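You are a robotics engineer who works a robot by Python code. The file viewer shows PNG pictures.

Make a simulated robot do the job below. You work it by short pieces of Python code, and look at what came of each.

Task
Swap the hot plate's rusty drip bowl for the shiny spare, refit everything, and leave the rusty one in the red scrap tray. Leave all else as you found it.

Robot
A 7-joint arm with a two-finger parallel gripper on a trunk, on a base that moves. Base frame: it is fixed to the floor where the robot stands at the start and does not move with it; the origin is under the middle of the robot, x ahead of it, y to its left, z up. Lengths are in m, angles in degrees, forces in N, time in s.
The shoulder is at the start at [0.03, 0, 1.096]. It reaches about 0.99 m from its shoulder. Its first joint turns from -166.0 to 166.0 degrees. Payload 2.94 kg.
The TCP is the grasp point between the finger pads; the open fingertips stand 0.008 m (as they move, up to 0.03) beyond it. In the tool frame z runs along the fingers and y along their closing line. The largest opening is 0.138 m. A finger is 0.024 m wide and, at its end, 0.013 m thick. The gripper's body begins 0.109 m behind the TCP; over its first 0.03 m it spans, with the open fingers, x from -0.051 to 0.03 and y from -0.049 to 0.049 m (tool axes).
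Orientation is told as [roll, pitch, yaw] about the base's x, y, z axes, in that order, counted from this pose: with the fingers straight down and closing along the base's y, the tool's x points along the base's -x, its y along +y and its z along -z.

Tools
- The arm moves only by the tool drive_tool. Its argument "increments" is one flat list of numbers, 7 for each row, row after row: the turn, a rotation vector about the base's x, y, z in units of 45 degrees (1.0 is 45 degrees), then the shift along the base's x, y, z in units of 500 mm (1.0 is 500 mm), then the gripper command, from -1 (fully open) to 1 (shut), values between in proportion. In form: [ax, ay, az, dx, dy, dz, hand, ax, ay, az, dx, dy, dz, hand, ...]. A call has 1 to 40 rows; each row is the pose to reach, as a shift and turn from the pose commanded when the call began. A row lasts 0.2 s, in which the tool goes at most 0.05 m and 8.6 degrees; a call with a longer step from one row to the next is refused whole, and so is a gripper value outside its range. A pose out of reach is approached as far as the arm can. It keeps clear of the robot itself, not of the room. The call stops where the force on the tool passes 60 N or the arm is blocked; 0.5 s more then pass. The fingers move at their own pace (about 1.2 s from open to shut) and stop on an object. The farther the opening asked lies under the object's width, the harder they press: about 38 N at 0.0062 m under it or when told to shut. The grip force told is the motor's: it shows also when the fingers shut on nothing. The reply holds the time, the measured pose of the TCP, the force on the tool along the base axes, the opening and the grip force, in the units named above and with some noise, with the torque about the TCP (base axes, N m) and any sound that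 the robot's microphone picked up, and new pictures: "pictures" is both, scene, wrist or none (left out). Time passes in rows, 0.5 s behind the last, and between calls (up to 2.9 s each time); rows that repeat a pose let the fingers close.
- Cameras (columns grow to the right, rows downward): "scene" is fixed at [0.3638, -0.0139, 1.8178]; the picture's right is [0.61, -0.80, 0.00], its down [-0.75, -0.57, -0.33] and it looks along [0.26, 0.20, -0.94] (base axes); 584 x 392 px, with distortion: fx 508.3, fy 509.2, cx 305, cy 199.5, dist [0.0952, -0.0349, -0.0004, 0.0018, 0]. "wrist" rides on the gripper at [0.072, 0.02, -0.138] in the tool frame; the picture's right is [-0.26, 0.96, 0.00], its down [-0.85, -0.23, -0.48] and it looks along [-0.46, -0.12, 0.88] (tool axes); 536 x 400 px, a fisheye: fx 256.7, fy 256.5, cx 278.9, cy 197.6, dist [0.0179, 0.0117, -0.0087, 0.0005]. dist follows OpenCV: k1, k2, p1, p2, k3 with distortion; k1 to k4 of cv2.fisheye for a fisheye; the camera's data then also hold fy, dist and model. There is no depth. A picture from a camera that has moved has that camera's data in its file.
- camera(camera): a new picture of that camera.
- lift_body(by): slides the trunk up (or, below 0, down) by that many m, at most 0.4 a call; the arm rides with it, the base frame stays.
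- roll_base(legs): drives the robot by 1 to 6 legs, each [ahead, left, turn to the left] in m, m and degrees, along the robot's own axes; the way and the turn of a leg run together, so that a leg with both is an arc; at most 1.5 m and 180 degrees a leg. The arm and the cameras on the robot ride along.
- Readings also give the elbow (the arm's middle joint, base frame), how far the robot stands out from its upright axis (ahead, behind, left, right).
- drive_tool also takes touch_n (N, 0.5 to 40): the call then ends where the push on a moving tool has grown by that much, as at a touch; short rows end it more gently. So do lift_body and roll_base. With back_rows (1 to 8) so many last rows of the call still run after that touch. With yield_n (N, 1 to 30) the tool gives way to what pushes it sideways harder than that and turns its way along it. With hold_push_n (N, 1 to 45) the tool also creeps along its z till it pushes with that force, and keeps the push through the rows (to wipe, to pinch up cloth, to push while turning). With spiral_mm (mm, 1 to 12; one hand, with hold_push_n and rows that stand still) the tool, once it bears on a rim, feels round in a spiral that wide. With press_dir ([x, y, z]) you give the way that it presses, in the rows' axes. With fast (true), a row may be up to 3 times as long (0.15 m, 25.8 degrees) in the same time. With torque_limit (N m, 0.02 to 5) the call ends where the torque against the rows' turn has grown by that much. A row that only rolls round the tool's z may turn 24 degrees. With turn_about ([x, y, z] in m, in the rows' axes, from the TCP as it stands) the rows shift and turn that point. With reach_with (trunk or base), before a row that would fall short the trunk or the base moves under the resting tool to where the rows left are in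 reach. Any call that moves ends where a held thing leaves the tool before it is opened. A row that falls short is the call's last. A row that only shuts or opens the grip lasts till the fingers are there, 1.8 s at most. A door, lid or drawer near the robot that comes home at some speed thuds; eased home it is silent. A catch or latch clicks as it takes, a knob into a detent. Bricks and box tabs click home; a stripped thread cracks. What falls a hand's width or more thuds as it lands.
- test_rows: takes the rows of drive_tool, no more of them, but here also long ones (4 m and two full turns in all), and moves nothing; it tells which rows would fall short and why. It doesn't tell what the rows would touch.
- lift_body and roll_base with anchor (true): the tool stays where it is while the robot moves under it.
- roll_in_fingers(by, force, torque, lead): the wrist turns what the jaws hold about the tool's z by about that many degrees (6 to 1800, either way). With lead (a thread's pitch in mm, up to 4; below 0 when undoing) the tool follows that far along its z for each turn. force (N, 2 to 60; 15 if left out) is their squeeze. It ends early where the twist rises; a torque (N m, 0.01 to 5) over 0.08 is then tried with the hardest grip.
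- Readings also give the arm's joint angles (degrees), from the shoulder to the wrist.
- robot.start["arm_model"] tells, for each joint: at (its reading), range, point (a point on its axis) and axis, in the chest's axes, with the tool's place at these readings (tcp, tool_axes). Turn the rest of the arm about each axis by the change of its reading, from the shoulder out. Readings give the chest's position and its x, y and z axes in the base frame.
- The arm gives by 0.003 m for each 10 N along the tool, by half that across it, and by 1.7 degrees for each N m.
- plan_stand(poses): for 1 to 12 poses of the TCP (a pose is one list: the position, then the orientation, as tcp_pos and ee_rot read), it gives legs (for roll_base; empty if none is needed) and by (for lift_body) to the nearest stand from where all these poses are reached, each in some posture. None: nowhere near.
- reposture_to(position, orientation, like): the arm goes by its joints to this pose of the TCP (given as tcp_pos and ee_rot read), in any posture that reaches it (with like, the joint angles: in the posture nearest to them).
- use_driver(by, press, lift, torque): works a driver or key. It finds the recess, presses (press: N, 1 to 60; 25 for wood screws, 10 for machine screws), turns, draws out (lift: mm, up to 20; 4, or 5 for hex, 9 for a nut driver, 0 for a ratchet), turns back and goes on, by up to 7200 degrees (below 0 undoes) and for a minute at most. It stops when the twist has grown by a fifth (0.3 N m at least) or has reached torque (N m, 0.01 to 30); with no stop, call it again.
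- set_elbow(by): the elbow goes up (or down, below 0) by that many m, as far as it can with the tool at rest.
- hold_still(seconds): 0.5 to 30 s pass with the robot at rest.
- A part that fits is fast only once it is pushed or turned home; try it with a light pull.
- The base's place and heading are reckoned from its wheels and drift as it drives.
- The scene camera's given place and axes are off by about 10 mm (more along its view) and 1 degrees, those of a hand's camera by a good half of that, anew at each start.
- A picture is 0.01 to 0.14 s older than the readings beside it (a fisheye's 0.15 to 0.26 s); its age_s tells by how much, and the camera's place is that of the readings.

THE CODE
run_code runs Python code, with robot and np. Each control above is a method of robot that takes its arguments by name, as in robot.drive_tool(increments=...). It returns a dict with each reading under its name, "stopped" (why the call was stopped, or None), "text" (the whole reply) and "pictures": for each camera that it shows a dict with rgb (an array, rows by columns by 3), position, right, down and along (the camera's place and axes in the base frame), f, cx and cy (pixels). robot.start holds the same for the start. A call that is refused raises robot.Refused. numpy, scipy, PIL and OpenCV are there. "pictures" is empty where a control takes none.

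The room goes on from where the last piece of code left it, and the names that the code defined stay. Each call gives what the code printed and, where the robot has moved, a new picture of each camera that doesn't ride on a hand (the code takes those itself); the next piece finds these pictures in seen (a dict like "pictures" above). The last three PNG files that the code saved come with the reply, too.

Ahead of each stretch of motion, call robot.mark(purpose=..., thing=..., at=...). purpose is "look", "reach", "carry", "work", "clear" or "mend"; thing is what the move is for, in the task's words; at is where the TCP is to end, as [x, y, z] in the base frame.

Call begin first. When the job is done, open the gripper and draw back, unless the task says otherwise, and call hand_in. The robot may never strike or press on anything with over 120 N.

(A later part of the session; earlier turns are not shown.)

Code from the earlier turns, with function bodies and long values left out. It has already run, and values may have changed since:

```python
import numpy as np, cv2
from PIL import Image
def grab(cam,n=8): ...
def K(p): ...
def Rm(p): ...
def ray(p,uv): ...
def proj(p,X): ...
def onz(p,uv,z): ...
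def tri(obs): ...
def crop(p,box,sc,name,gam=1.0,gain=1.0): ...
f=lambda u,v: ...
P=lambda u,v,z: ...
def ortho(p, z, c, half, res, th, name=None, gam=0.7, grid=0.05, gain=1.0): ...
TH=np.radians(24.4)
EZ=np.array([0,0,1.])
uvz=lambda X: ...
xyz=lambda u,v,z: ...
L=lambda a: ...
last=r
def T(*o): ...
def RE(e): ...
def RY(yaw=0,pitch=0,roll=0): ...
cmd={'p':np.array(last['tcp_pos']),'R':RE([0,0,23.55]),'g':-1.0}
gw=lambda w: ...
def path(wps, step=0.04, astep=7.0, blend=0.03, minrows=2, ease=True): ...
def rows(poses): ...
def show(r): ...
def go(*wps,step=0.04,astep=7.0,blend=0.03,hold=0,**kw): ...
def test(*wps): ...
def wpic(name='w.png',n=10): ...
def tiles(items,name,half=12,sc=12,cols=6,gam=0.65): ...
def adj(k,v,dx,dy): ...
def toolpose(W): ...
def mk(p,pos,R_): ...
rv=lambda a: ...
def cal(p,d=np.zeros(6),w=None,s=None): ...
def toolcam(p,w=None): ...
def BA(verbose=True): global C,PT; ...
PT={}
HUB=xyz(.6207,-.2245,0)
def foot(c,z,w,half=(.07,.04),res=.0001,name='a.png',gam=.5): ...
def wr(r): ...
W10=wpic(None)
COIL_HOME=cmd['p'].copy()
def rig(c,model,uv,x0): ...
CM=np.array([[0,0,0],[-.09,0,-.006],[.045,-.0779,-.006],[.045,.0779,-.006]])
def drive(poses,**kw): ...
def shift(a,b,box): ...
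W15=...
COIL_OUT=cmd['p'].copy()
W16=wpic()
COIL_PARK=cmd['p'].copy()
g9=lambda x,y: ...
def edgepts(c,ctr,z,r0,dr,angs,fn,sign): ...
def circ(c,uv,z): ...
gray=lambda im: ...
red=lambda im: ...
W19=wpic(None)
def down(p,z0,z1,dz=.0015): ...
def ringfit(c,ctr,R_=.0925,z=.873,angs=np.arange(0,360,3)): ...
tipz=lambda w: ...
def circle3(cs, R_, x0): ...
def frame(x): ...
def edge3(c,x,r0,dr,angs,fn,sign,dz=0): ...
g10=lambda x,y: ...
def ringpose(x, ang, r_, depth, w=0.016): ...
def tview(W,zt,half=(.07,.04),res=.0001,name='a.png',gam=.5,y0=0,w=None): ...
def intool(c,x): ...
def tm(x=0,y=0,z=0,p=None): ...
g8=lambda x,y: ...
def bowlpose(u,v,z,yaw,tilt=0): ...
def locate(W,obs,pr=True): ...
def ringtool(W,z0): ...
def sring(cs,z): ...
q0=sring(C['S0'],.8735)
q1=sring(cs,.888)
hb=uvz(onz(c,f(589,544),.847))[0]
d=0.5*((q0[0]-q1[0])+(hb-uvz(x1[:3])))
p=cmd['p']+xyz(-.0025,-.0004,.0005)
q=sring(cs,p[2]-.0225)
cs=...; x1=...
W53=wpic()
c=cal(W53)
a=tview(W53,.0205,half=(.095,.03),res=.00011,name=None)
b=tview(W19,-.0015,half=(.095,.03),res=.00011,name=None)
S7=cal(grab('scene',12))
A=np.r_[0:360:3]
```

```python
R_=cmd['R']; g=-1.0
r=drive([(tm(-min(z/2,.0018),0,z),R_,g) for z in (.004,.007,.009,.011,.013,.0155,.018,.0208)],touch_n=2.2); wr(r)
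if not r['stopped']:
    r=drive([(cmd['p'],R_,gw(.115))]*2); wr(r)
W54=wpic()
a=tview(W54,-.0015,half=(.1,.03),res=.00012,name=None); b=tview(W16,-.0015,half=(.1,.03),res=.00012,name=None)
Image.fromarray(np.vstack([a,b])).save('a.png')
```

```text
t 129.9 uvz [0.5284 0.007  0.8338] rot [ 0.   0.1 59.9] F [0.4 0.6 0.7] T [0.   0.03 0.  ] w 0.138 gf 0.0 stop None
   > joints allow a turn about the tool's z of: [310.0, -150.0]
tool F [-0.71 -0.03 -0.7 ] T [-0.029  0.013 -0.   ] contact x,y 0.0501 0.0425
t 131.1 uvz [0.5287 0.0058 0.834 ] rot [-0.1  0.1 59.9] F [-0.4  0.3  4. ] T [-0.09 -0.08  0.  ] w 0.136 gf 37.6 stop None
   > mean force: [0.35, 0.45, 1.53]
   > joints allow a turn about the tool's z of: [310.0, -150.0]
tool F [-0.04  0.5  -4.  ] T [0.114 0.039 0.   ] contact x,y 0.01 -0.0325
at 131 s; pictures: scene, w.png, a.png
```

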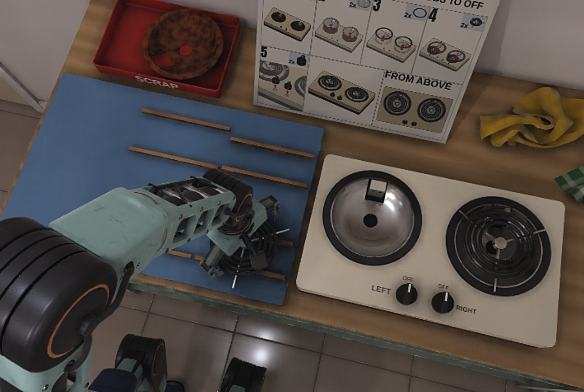

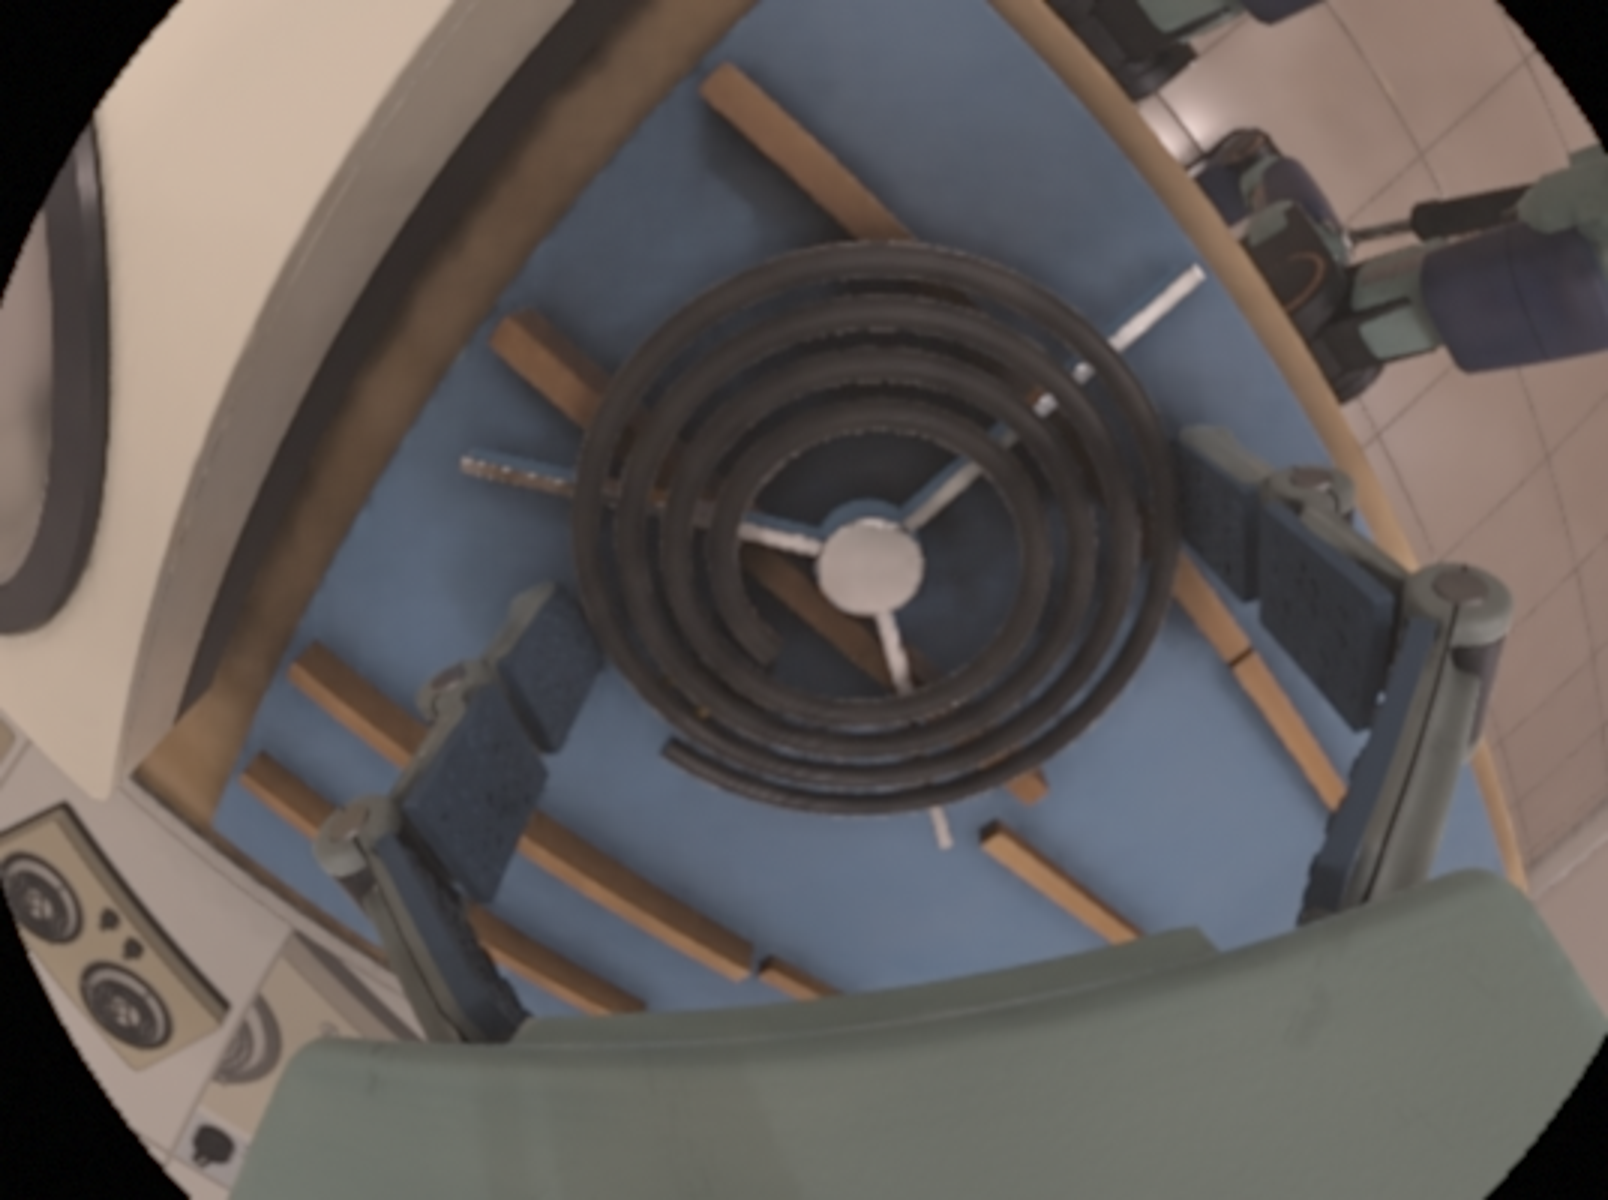

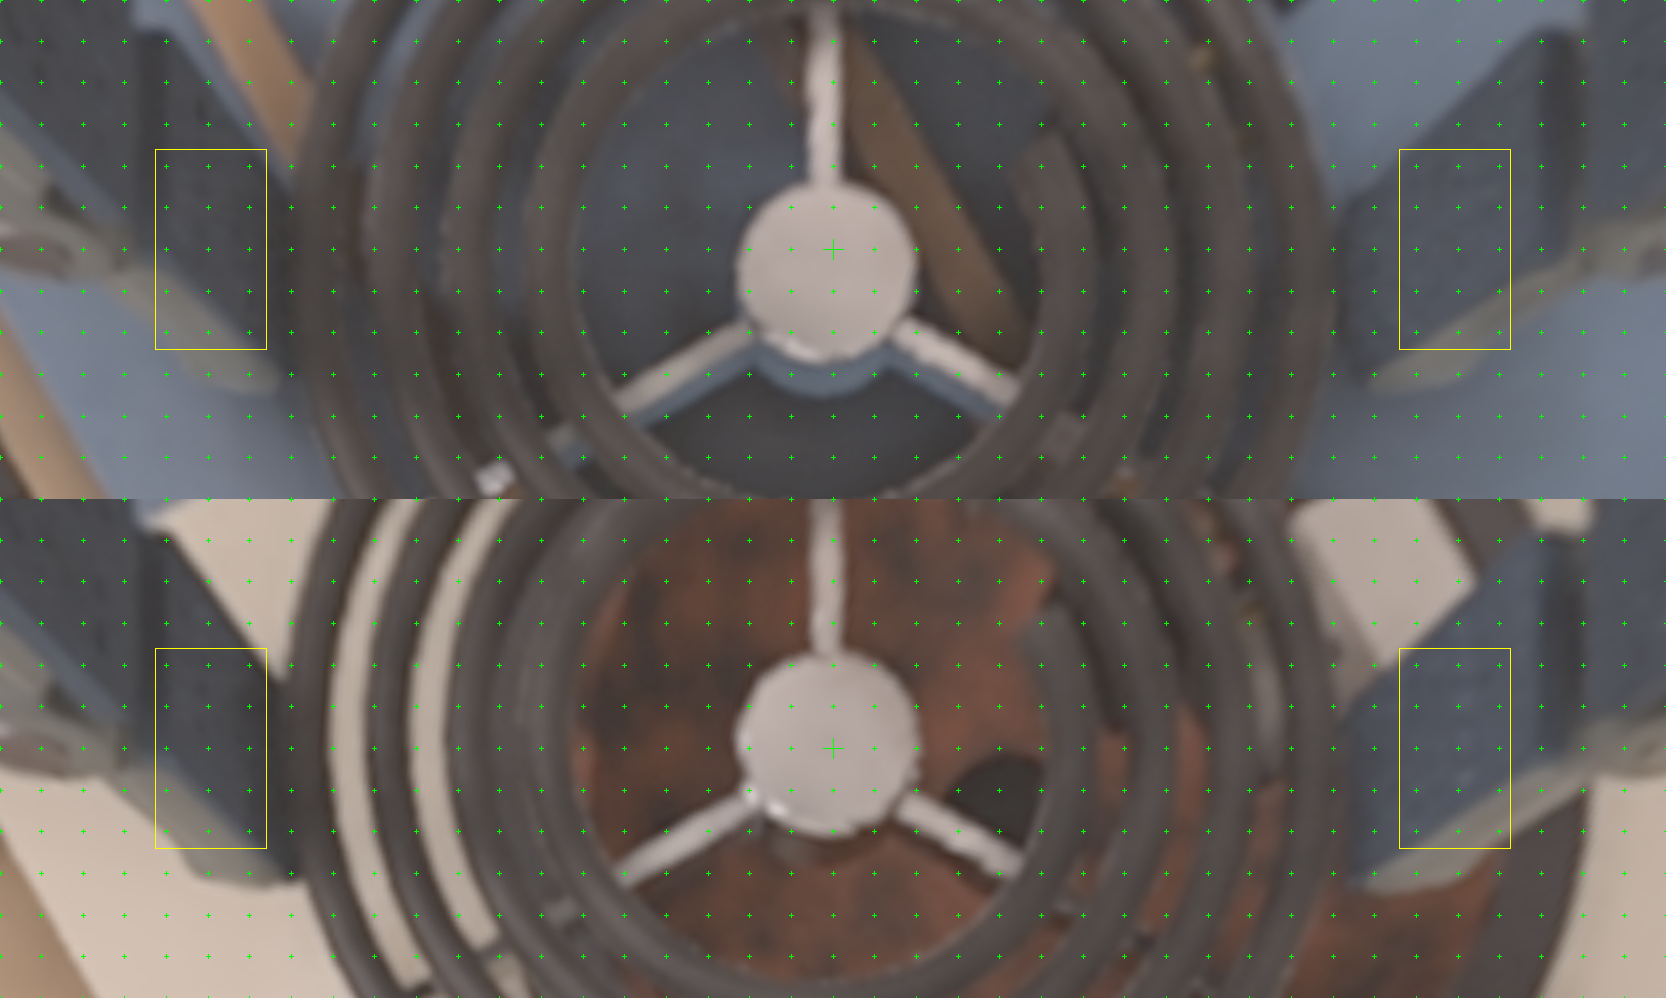

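```python
print(cmd, uvz(cmd['p']))
print(last['text'])
print(COIL_HOME, COIL_OUT, COIL_PARK, HUB)
print(PT)
```

```text
{'p': array([0.47845352, 0.22314018, 0.8333    ]), 'R': Rotation.from_matrix(array([[ 0.0975829, -0.9952274,  0.       ],
                            [ 0.9952274,  0.0975829,  0.       ],
                            [ 0.       ,  0.       ,  1.       ]])), 'g': -0.6666666666666665} [0.5279 0.0056 0.8333]
time_s: 131.1
tcp_pos: [0.4791, 0.2237, 0.834]
ee_rot: [-0.1, 0.1, 84.3]
wrist_force: [-0.5, 0.1, 4.0]
mean force: [0.35, 0.45, 1.53]
wrist_torque: [-0.05, -0.11, 0.0]
width: 0.136
grasp_force: 37.6
joint angles: [17.7, 28.1, 2.2, 123.6, -2.4, 28.4, -74.4]
elbow: [0.2866, 0.1925, 1.3993]
joints allow a turn about the tool's z of: [310.0, -150.0]
trunk travel left (down, up): [-0.316, 0.137]
robot x, y, heading: [0.0586, 0.1592, 23.4]
stands out: [0.494, 0.283, 0.283, 0.283]
chest position: [0.059, 0.1581, 1.0956]
chest axes: [[0.9165, 0.4001, 0.0002], [-0.4001, 0.9165, -0.0001], [-0.0002, 0.0, 1.0]]
[0.6567095 0.0520923 0.8875   ] [0.61209845 0.03163621 0.8855    ] [0.47827787 0.22134877 0.8321    ] [0.65800329 0.05196544 0.        ]
{'hubL': array([0.65794315, 0.05284476, 0.88389588]), 'hubR': array([ 0.75435721, -0.16051288,  0.88381108]), 'knobL': array([ 0.58209772, -0.0744566 ,  0.89806587]), 'knobR': array([ 0.60839561, -0.13288845,  0.89807497]), 'mat1': array([0.42922316, 0.09380634, 0.80199236]), 'c1R': array([0.53424525, 0.1484903 , 0.81814856]), 'c1L': array([0.45971836, 0.31342261, 0.81779773]), 'c2R': array([0.47283253, 0.1204904 , 0.81757027]), 'c3R': array([0.64846996, 0.20058951, 0.81734093]), 'c4R': array([0.70972519, 0.22846343, 0.81716998]), 'c4L': array([0.63513864, 0.39289497, 0.81779721]), 'r1R': array([0.47801186, 0.32984165, 0.81244748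]), 'r1L': array([0.39766175, 0.50784919, 0.81259966]), 'r2L': array([0.31541148, 0.47062234, 0.81251549]), 'hole': array([0.31564443, 0.58037372, 0.80605439]), 'spF': array([0.57527091, 0.01596733, 0.87871097]), 'spFR': array([ 0.6721543 , -0.19776851,  0.87870659]), 'offL': array([ 0.60194014, -0.06487009,  0.86887218]), 'offR': array([ 0.62797219, -0.12341217,  0.86892479]), 'cardA': array([0.88753183, 0.15067216, 0.86600311]), 'cardB': array([0.91581821, 0.08690806, 0.86668951]), 'skFL': array([0.70023206, 0.08844203, 0.87379956]), 'skBL': array([0.71809621, 0.09699154, 0.87414362]), 'skFR': array([0.71272051, 0.06176877, 0.8735992 ]), 'hR': array([0.70826906, 0.06919101, 0.86709525]), 'hL': array([0.70352555, 0.08031015, 0.86625365]), 'bh': array([0.65620986, 0.05288385, 0.8469632 ]), 'wL': array([0.68559682, 0.0863511 , 0.84696904]), 'wR': array([0.70087751, 0.05374122, 0.84692648])}
at 131 s; pictures: none, as the robot has not moved
```

```python
W55=wpic('w55.png')
crop(W15,(0,0,536,400),3,'w15.png',0.65)
crop(W10,(0,0,536,400),3,'w10.png',0.65)
for n in range(8,20):
    W=globals().get('W%d'%n)
    if W is not None:
        print(n, uvz(np.array(W['r']['tcp_pos'])), W['r']['ee_rot'], W['r']['width'], uvz(W['cmd']['p']))
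```

```text
8 [ 0.6204 -0.2245  0.8996] [-0.1, 0.0, 84.3] 0.1377 [ 0.6203 -0.2242  0.902 ]
9 [ 0.6194 -0.2247  0.8882] [-0.1, 0.0, 84.3] 0.1377 [ 0.6196 -0.2238  0.8875]
10 [ 0.6194 -0.2247  0.8886] [-0.1, 0.0, 84.3] 0.136 [ 0.6196 -0.2238  0.8875]
11 [ 0.5905 -0.225   0.8898] [-0.2, 0.0, 84.3] 0.136 [ 0.5896 -0.2238  0.888 ]
12 [ 0.5826 -0.2049  0.946 ] [-0.2, 0.0, 84.3] 0.1151 [ 0.5819 -0.2046  0.9449]
13 [ 0.5873 -0.2215  0.9028] [-0.1, 0.0, 84.3] 0.1379 [ 0.5866 -0.2218  0.903 ]
14 [ 0.5919 -0.2257  0.8846] [-0.1, 0.0, 84.3] 0.1379 [ 0.5905 -0.2241  0.8845]
15 [ 0.5697 -0.2249  0.886 ] [-0.1, 0.0, 84.3] 0.136 [ 0.5705 -0.224   0.8855]
16 [ 0.5707 -0.2252  0.9254] [-0.1, 0.0, 84.3] 0.136 [ 0.5705 -0.224   0.9255]
17 [0.5262 0.0034 0.8574] [-0.1, 0.0, 84.3] 0.136 [0.527 0.004 0.858]
18 [0.5271 0.0032 0.8321] [-0.1, 0.0, 84.3] 0.136 [0.527  0.004  0.8321]
19 [0.5272 0.0032 0.8321] [-0.1, 0.0, 84.3] 0.1379 [0.527  0.004  0.8321]
at 131 s; pictures: w55.png, w15.png, w10.png
```

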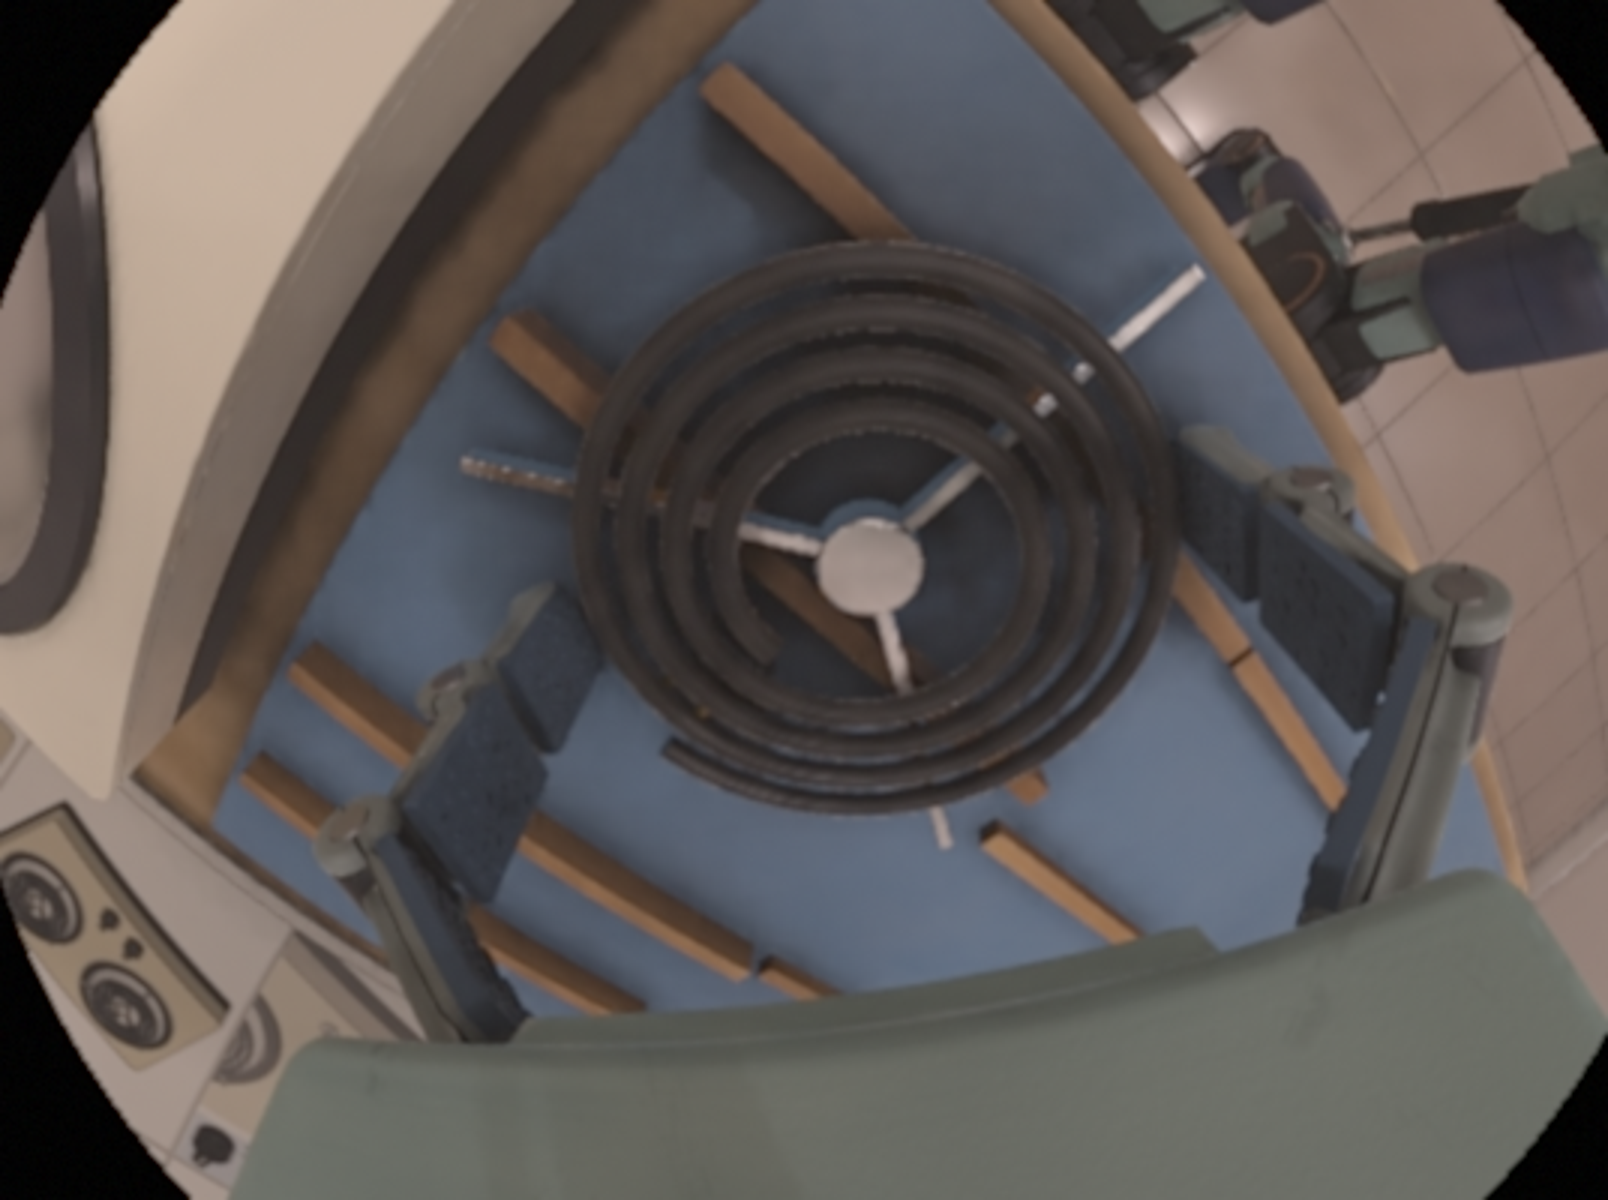

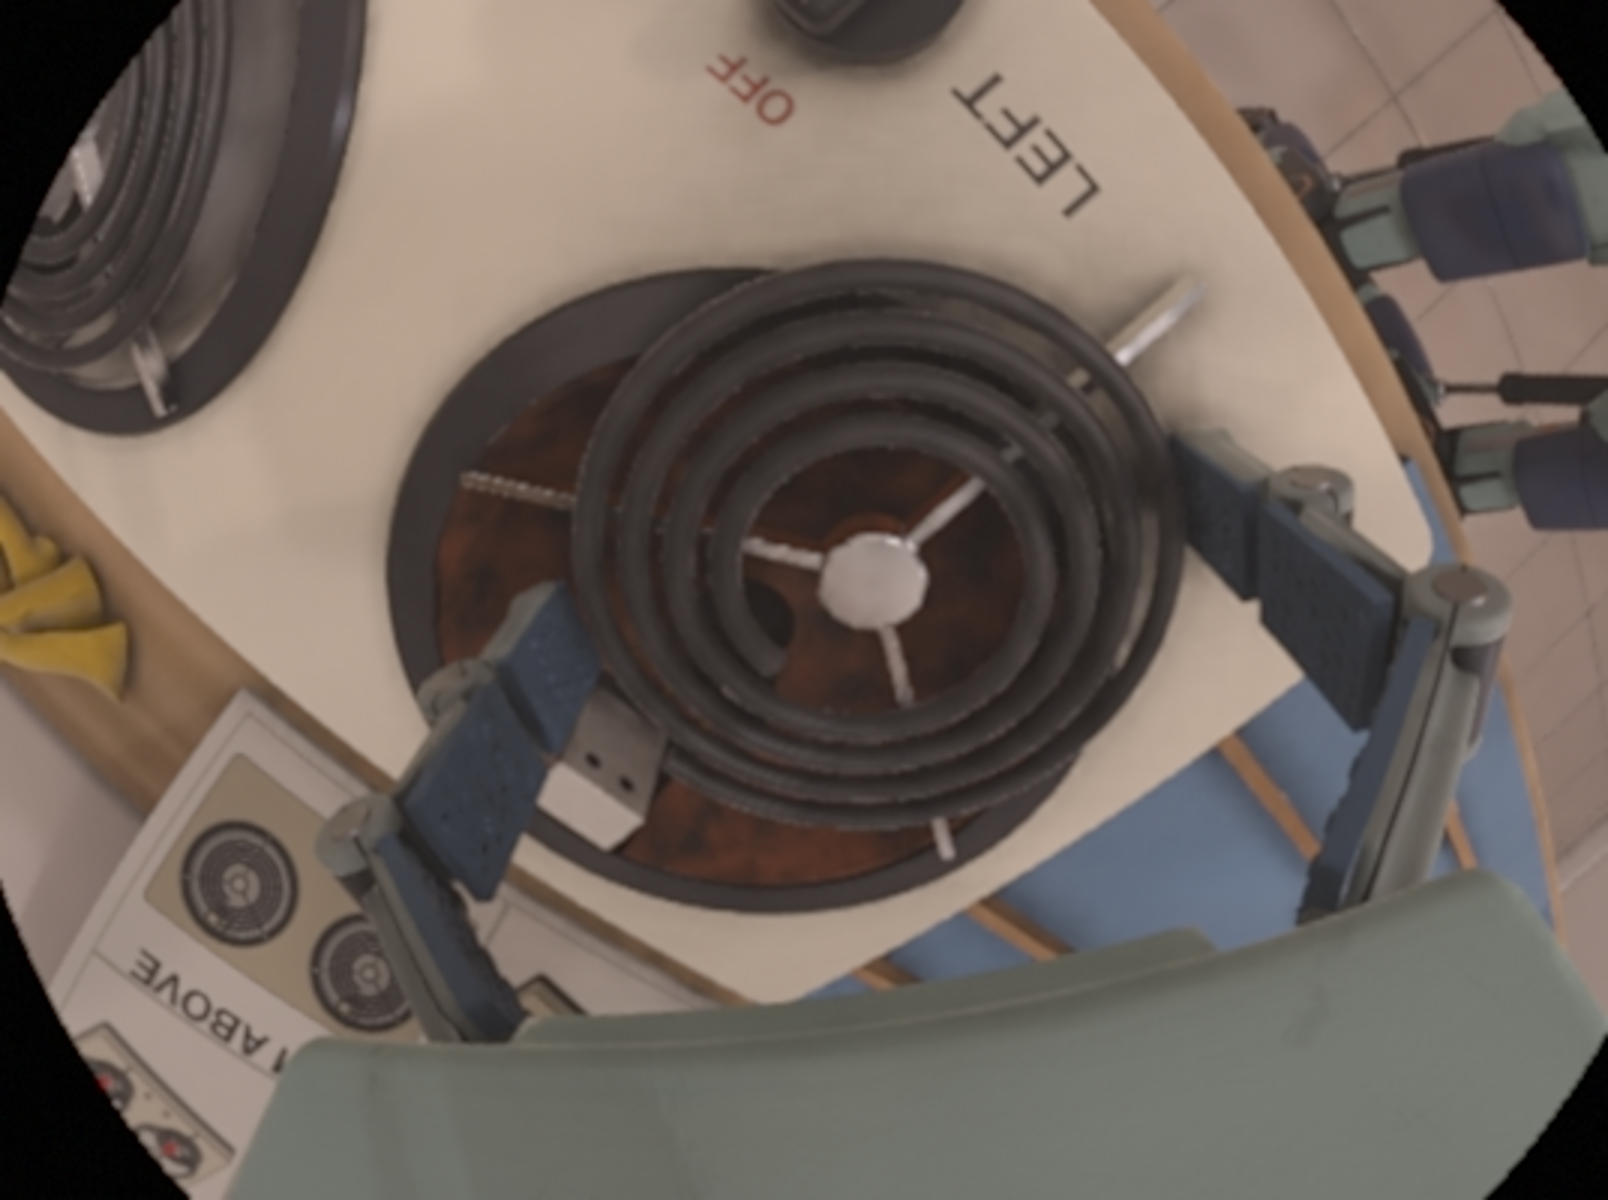

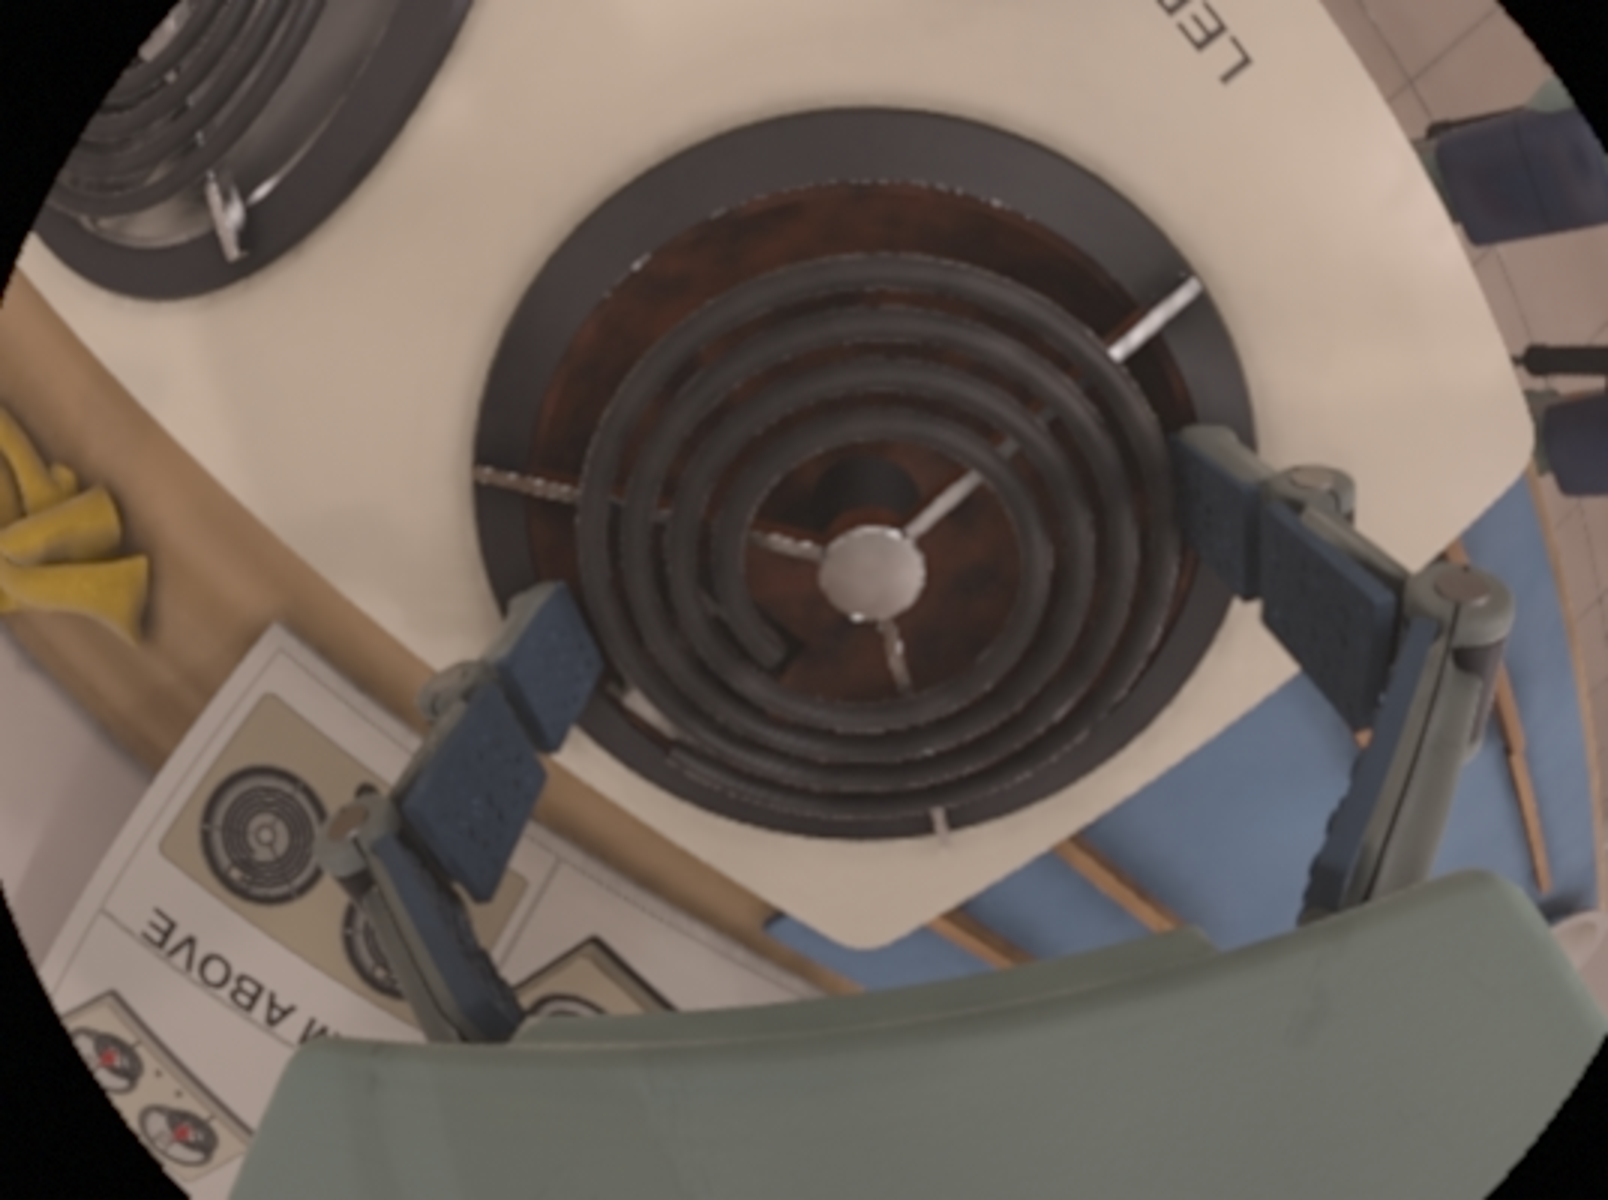

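```python
P_OUT=xyz(0.5715,-0.2222,0.8865)
robot.mark(purpose="carry",thing="left heating coil",at=[float(x) for x in P_OUT])
u0=uvz(cmd['p'])
r=go((xyz(u0[0],u0[1],0.937),None,None),(xyz(0.5715,-0.2222,0.937),None,None),(xyz(0.5715,-0.2222,0.903),None,None),step=0.024,blend=0.022)
print(r['text'])
W56=wpic('w56.png')
crop(W16,(0,0,536,400),3,'w16.png',0.65)
```

```text
t 135.1 uvz [ 0.5718 -0.2211  0.9025] rot [ 0.   0.1 59.9] F [-0.7  0.6 -1.5] T [-0.01 -0.    0.02] w 0.136 gf 38.5 stop None
   > joints allow a turn about the tool's z of: [310.0, -110.0]
time_s: 135.1
tcp_pos: [0.6121, 0.0349, 0.9025]
ee_rot: [0.0, 0.1, 84.3]
wrist_force: [-0.9, 0.3, -1.5]
wrist_torque: [-0.01, -0.01, 0.02]
width: 0.136
grasp_force: 38.5
joint angles: [37.7, 37.2, -0.4, 90.8, 0.2, 52.0, -98.9]
elbow: [0.3231, 0.1138, 1.3635]
joints allow a turn about the tool's z of: [310.0, -110.0]
trunk travel left (down, up): [-0.316, 0.137]
robot x, y, heading: [0.0586, 0.1592, 23.4]
stands out: [0.54, 0.283, 0.283, 0.41]
chest position: [0.0593, 0.1581, 1.0956]
chest axes: [[0.9165, 0.4001, -0.0001], [-0.4001, 0.9165, 0.0001], [0.0001, 0.0, 1.0]]
at 135 s; pictures: scene, w56.png, w16.png
```

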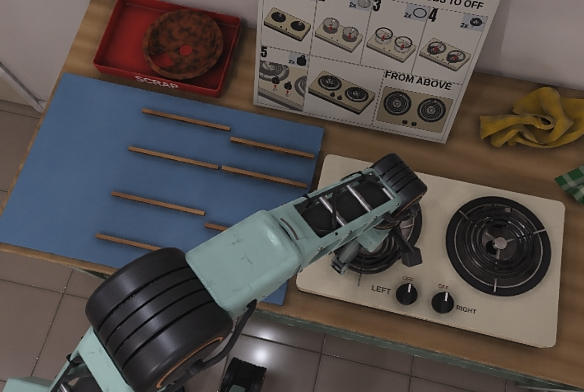

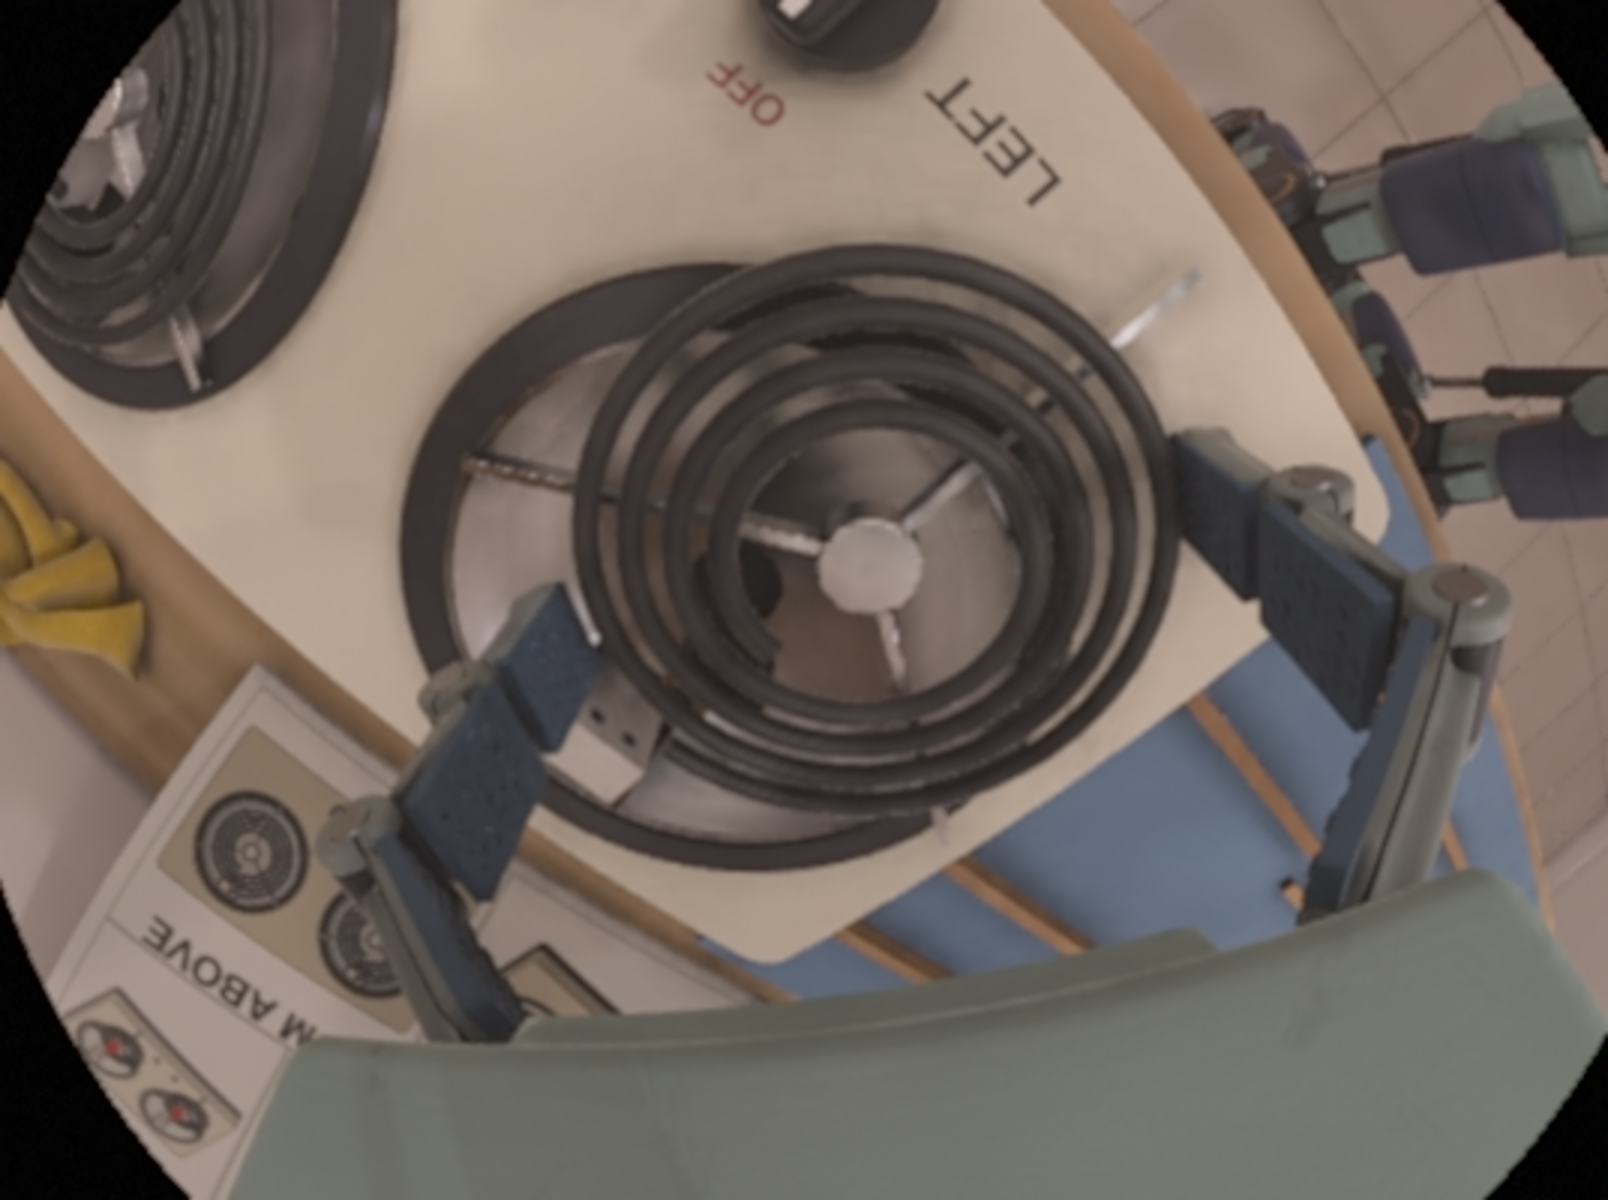

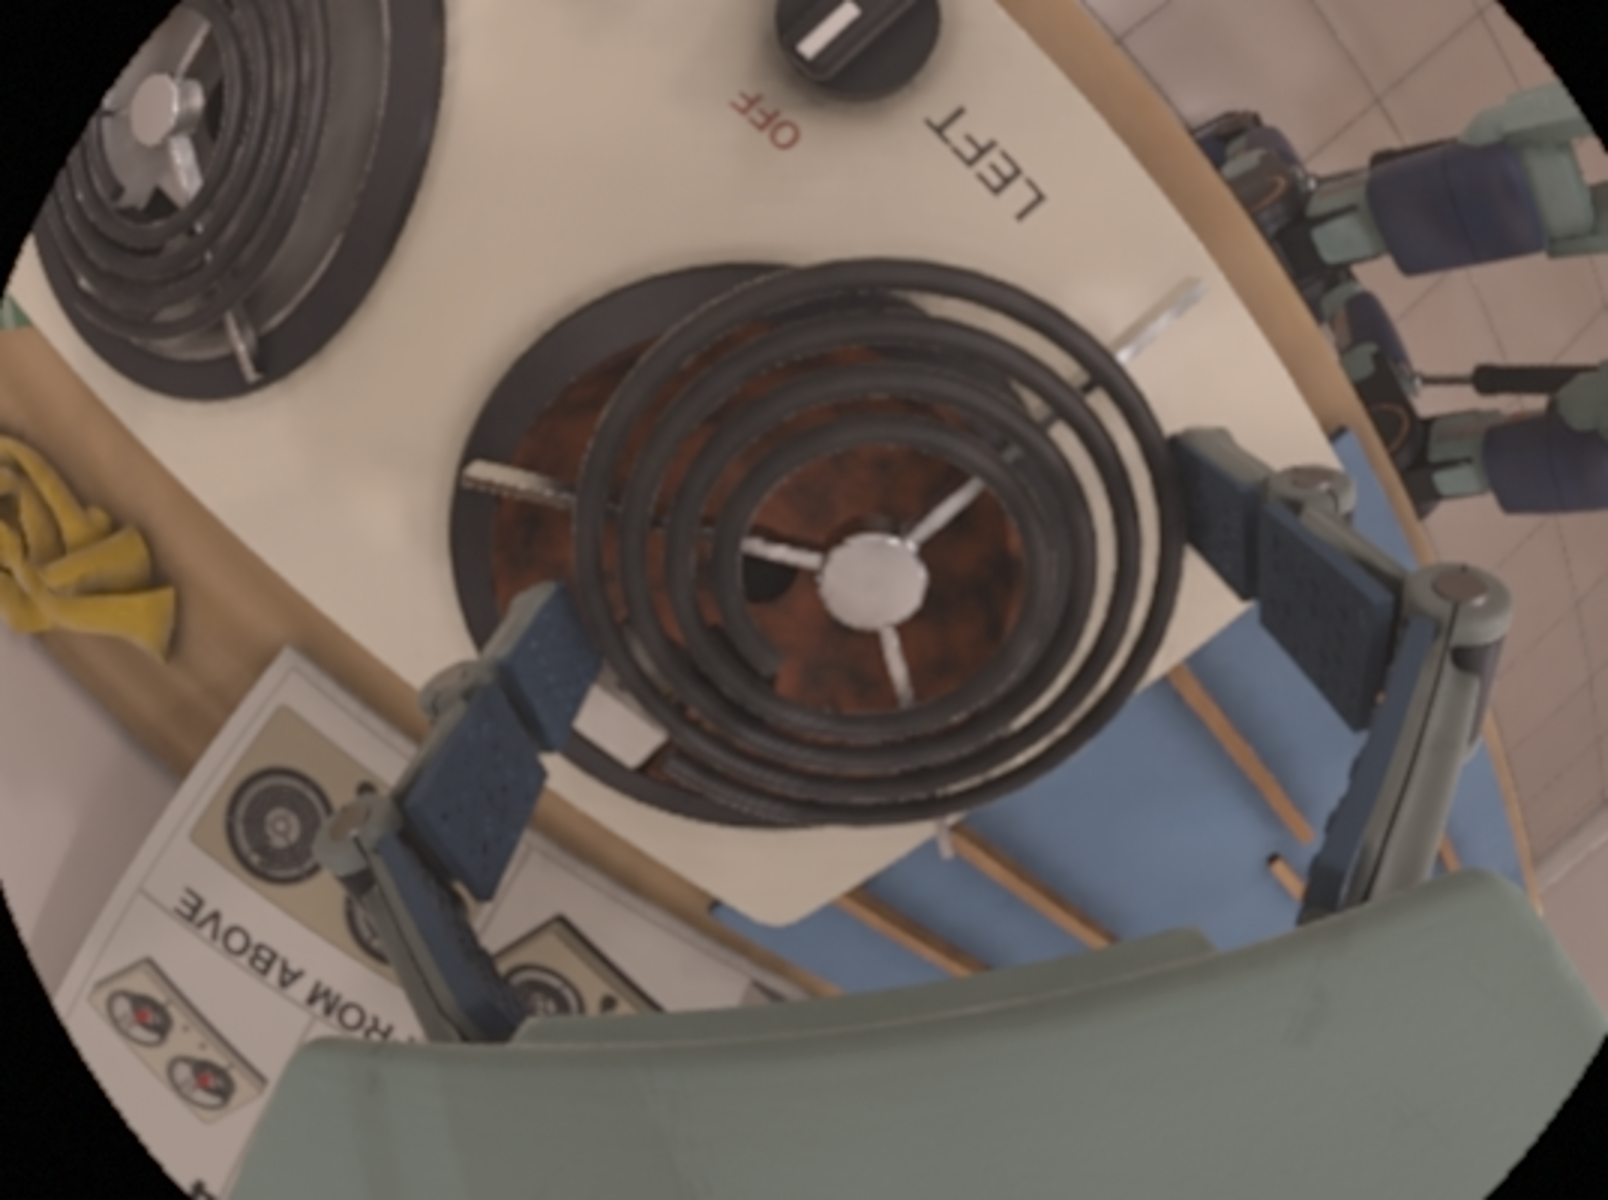

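```python
print(CM)
print([k for k in C])
def tiles(Ws,ctrs,name,h=22,sc=8,gam=.6):
    rows=[]
    for W,cs in zip(Ws,ctrs):
        row=[]
        im=np.clip(255*(W['rgb']/255.)**gam,0,255).astype(np.uint8)
        for (u,v) in cs:
            x,y=int(u/3),int(v/3)
            t=Image.fromarray(im).crop((x-h,y-h,x+h,y+h)).resize((2*h*sc,2*h*sc),Image.BICUBIC)
            t=np.array(t); 
            px=int((u/3-(x-h))*sc); py=int((v/3-(y-h))*sc)
            cv2.drawMarker(t,(px,py),(0,255,0),cv2.MARKER_CROSS,9,1)
            row.append(t)
        rows.append(np.hstack(row))
    Image.fromarray(np.vstack(rows)).save(name)
import cv2
o10=[(872,574),(1197,285),(475,471),(944,843),(593,762),(627,784)]
o15=[(873,580),(1200,285),(462,482),(949,857),(593,762),(627,784)]
o56=[(870,565),(1198,273),(463,464),(945,843),(597,716),(628,738)]
tiles([W10,W15,W56],[o10,o15,o56],'t.png',h=16,sc=8)
```

```text
[[ 0.      0.      0.    ]
 [-0.09    0.     -0.006 ]
 [ 0.045  -0.0779 -0.006 ]
 [ 0.045   0.0779 -0.006 ]]
['S0', 'W0', 'W1', 'W2', 'W3', 'W4', 'W8', 'W13', 'W15', 'W16', 'W17', 'W18', 'W21']
at 135 s; pictures: t.png
```

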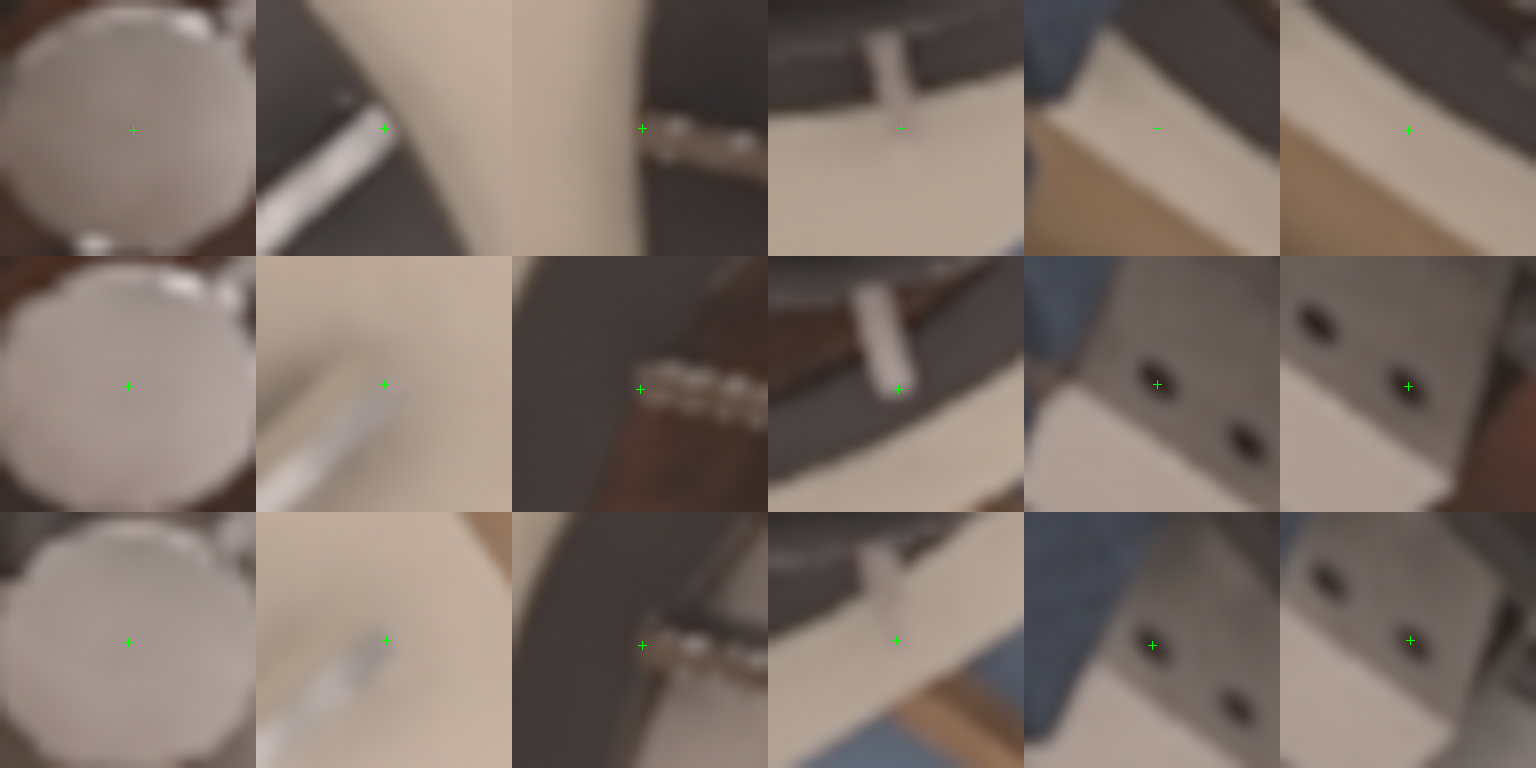

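```python
o10[0]=(871,573); o15[1]=(1200,286); o15[2]=(463,483); o15[3]=(949,859); o56[1]=(1196,273);o56[2]=(464,464)
for nm,W,o in (('10',W10,o10),('15',W15,o15),('56',W56,o56)):
    c=cal(W); print(nm,'tcp',uvz(c['tool'][0]))
    x=rig(c,CM,[f(*p) for p in o[:4]],c['tool'][0])
    if nm!='10':
        for k,p in zip(('hR','hL'),o[4:]): print(k,uvz(onz(c,f(*p),0.8667)), uvz(PT[k]))
c56=locate(W56,{'hR':(597,716),'hL':(628,738),'skFL':(644,773),'skBL':(611,803),'offL':(746,93)})
rig(c56,CM,[f(*p) for p in o56[:4]],c56['tool'][0])
c15=locate(W15,{'hR':(593,761),'hL':(627,784),'skFL':(644,820),'skBL':(610,850),'offL':(751,89)})
rig(c15,CM,[f(*p) for p in o15[:4]],c15['tool'][0])
a=ortho(c56,.8667,xyz(.635,-.2235,0),(.05,.065),.00012,TH,None,.5,.01)
b=ortho(c15,.8667,xyz(.635,-.2235,0),(.05,.065),.00012,TH,None,.5,.01)
Image.fromarray(np.hstack([a,b])).save('a.png')
```

```text
10 tcp [ 0.6206 -0.2251  0.8888]
[ 0.6216 -0.2229  0.8845] rot about u,v,z [-0.   0.2 -0.3] res [ 0.3  1.3 -0.5 -0.2 -0.1 -0.9  0.4 -0.3]
15 tcp [ 0.5709 -0.223   0.8849]
[ 0.5715 -0.2206  0.8851] rot about u,v,z [-0.2 -2.1 -0.2] res [ 0.6  2.1 -0.7 -0.7  0.  -1.2  0.1 -0.5]
hR [[ 0.6721 -0.228   0.8667]] [ 0.6736 -0.2296  0.8671]
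hL [[ 0.6715 -0.2164  0.8667]] [ 0.6739 -0.2175  0.8663]
56 tcp [ 0.572  -0.2199  0.9031]
[ 0.5712 -0.2198  0.9006] rot about u,v,z [-0.6 -1.2 -0.4] res [ 0.4  1.4 -0.4 -0.5  0.  -0.8 -0.  -0.3]
hR [[ 0.6737 -0.2289  0.8667]] [ 0.6736 -0.2296  0.8671]
hL [[ 0.6735 -0.2172  0.8667]] [ 0.6739 -0.2175  0.8663]
corr [ 0.     -0.0007  0.0001] [ 0.   -0.01  0.05] {'hR': 0.1, 'hL': 0.2, 'skFL': 0.7, 'skBL': 0.5, 'offL': 0.1}
[ 0.5712 -0.2205  0.9007] rot about u,v,z [-0.6 -1.2 -0.3] res [ 0.4  1.4 -0.4 -0.5  0.  -0.8 -0.  -0.3]
corr [ 0.002  -0.0013  0.0001] [ 0.   -0.02  0.02] {'hR': 0.1, 'hL': 0.1, 'skFL': 0.5, 'skBL': 0.7, 'offL': 0.0}
[ 0.5735 -0.222   0.8851] rot about u,v,z [-0.2 -2.1 -0.1] res [ 0.6  2.1 -0.7 -0.7  0.  -1.2  0.1 -0.5]
at 135 s; pictures: a.png
```

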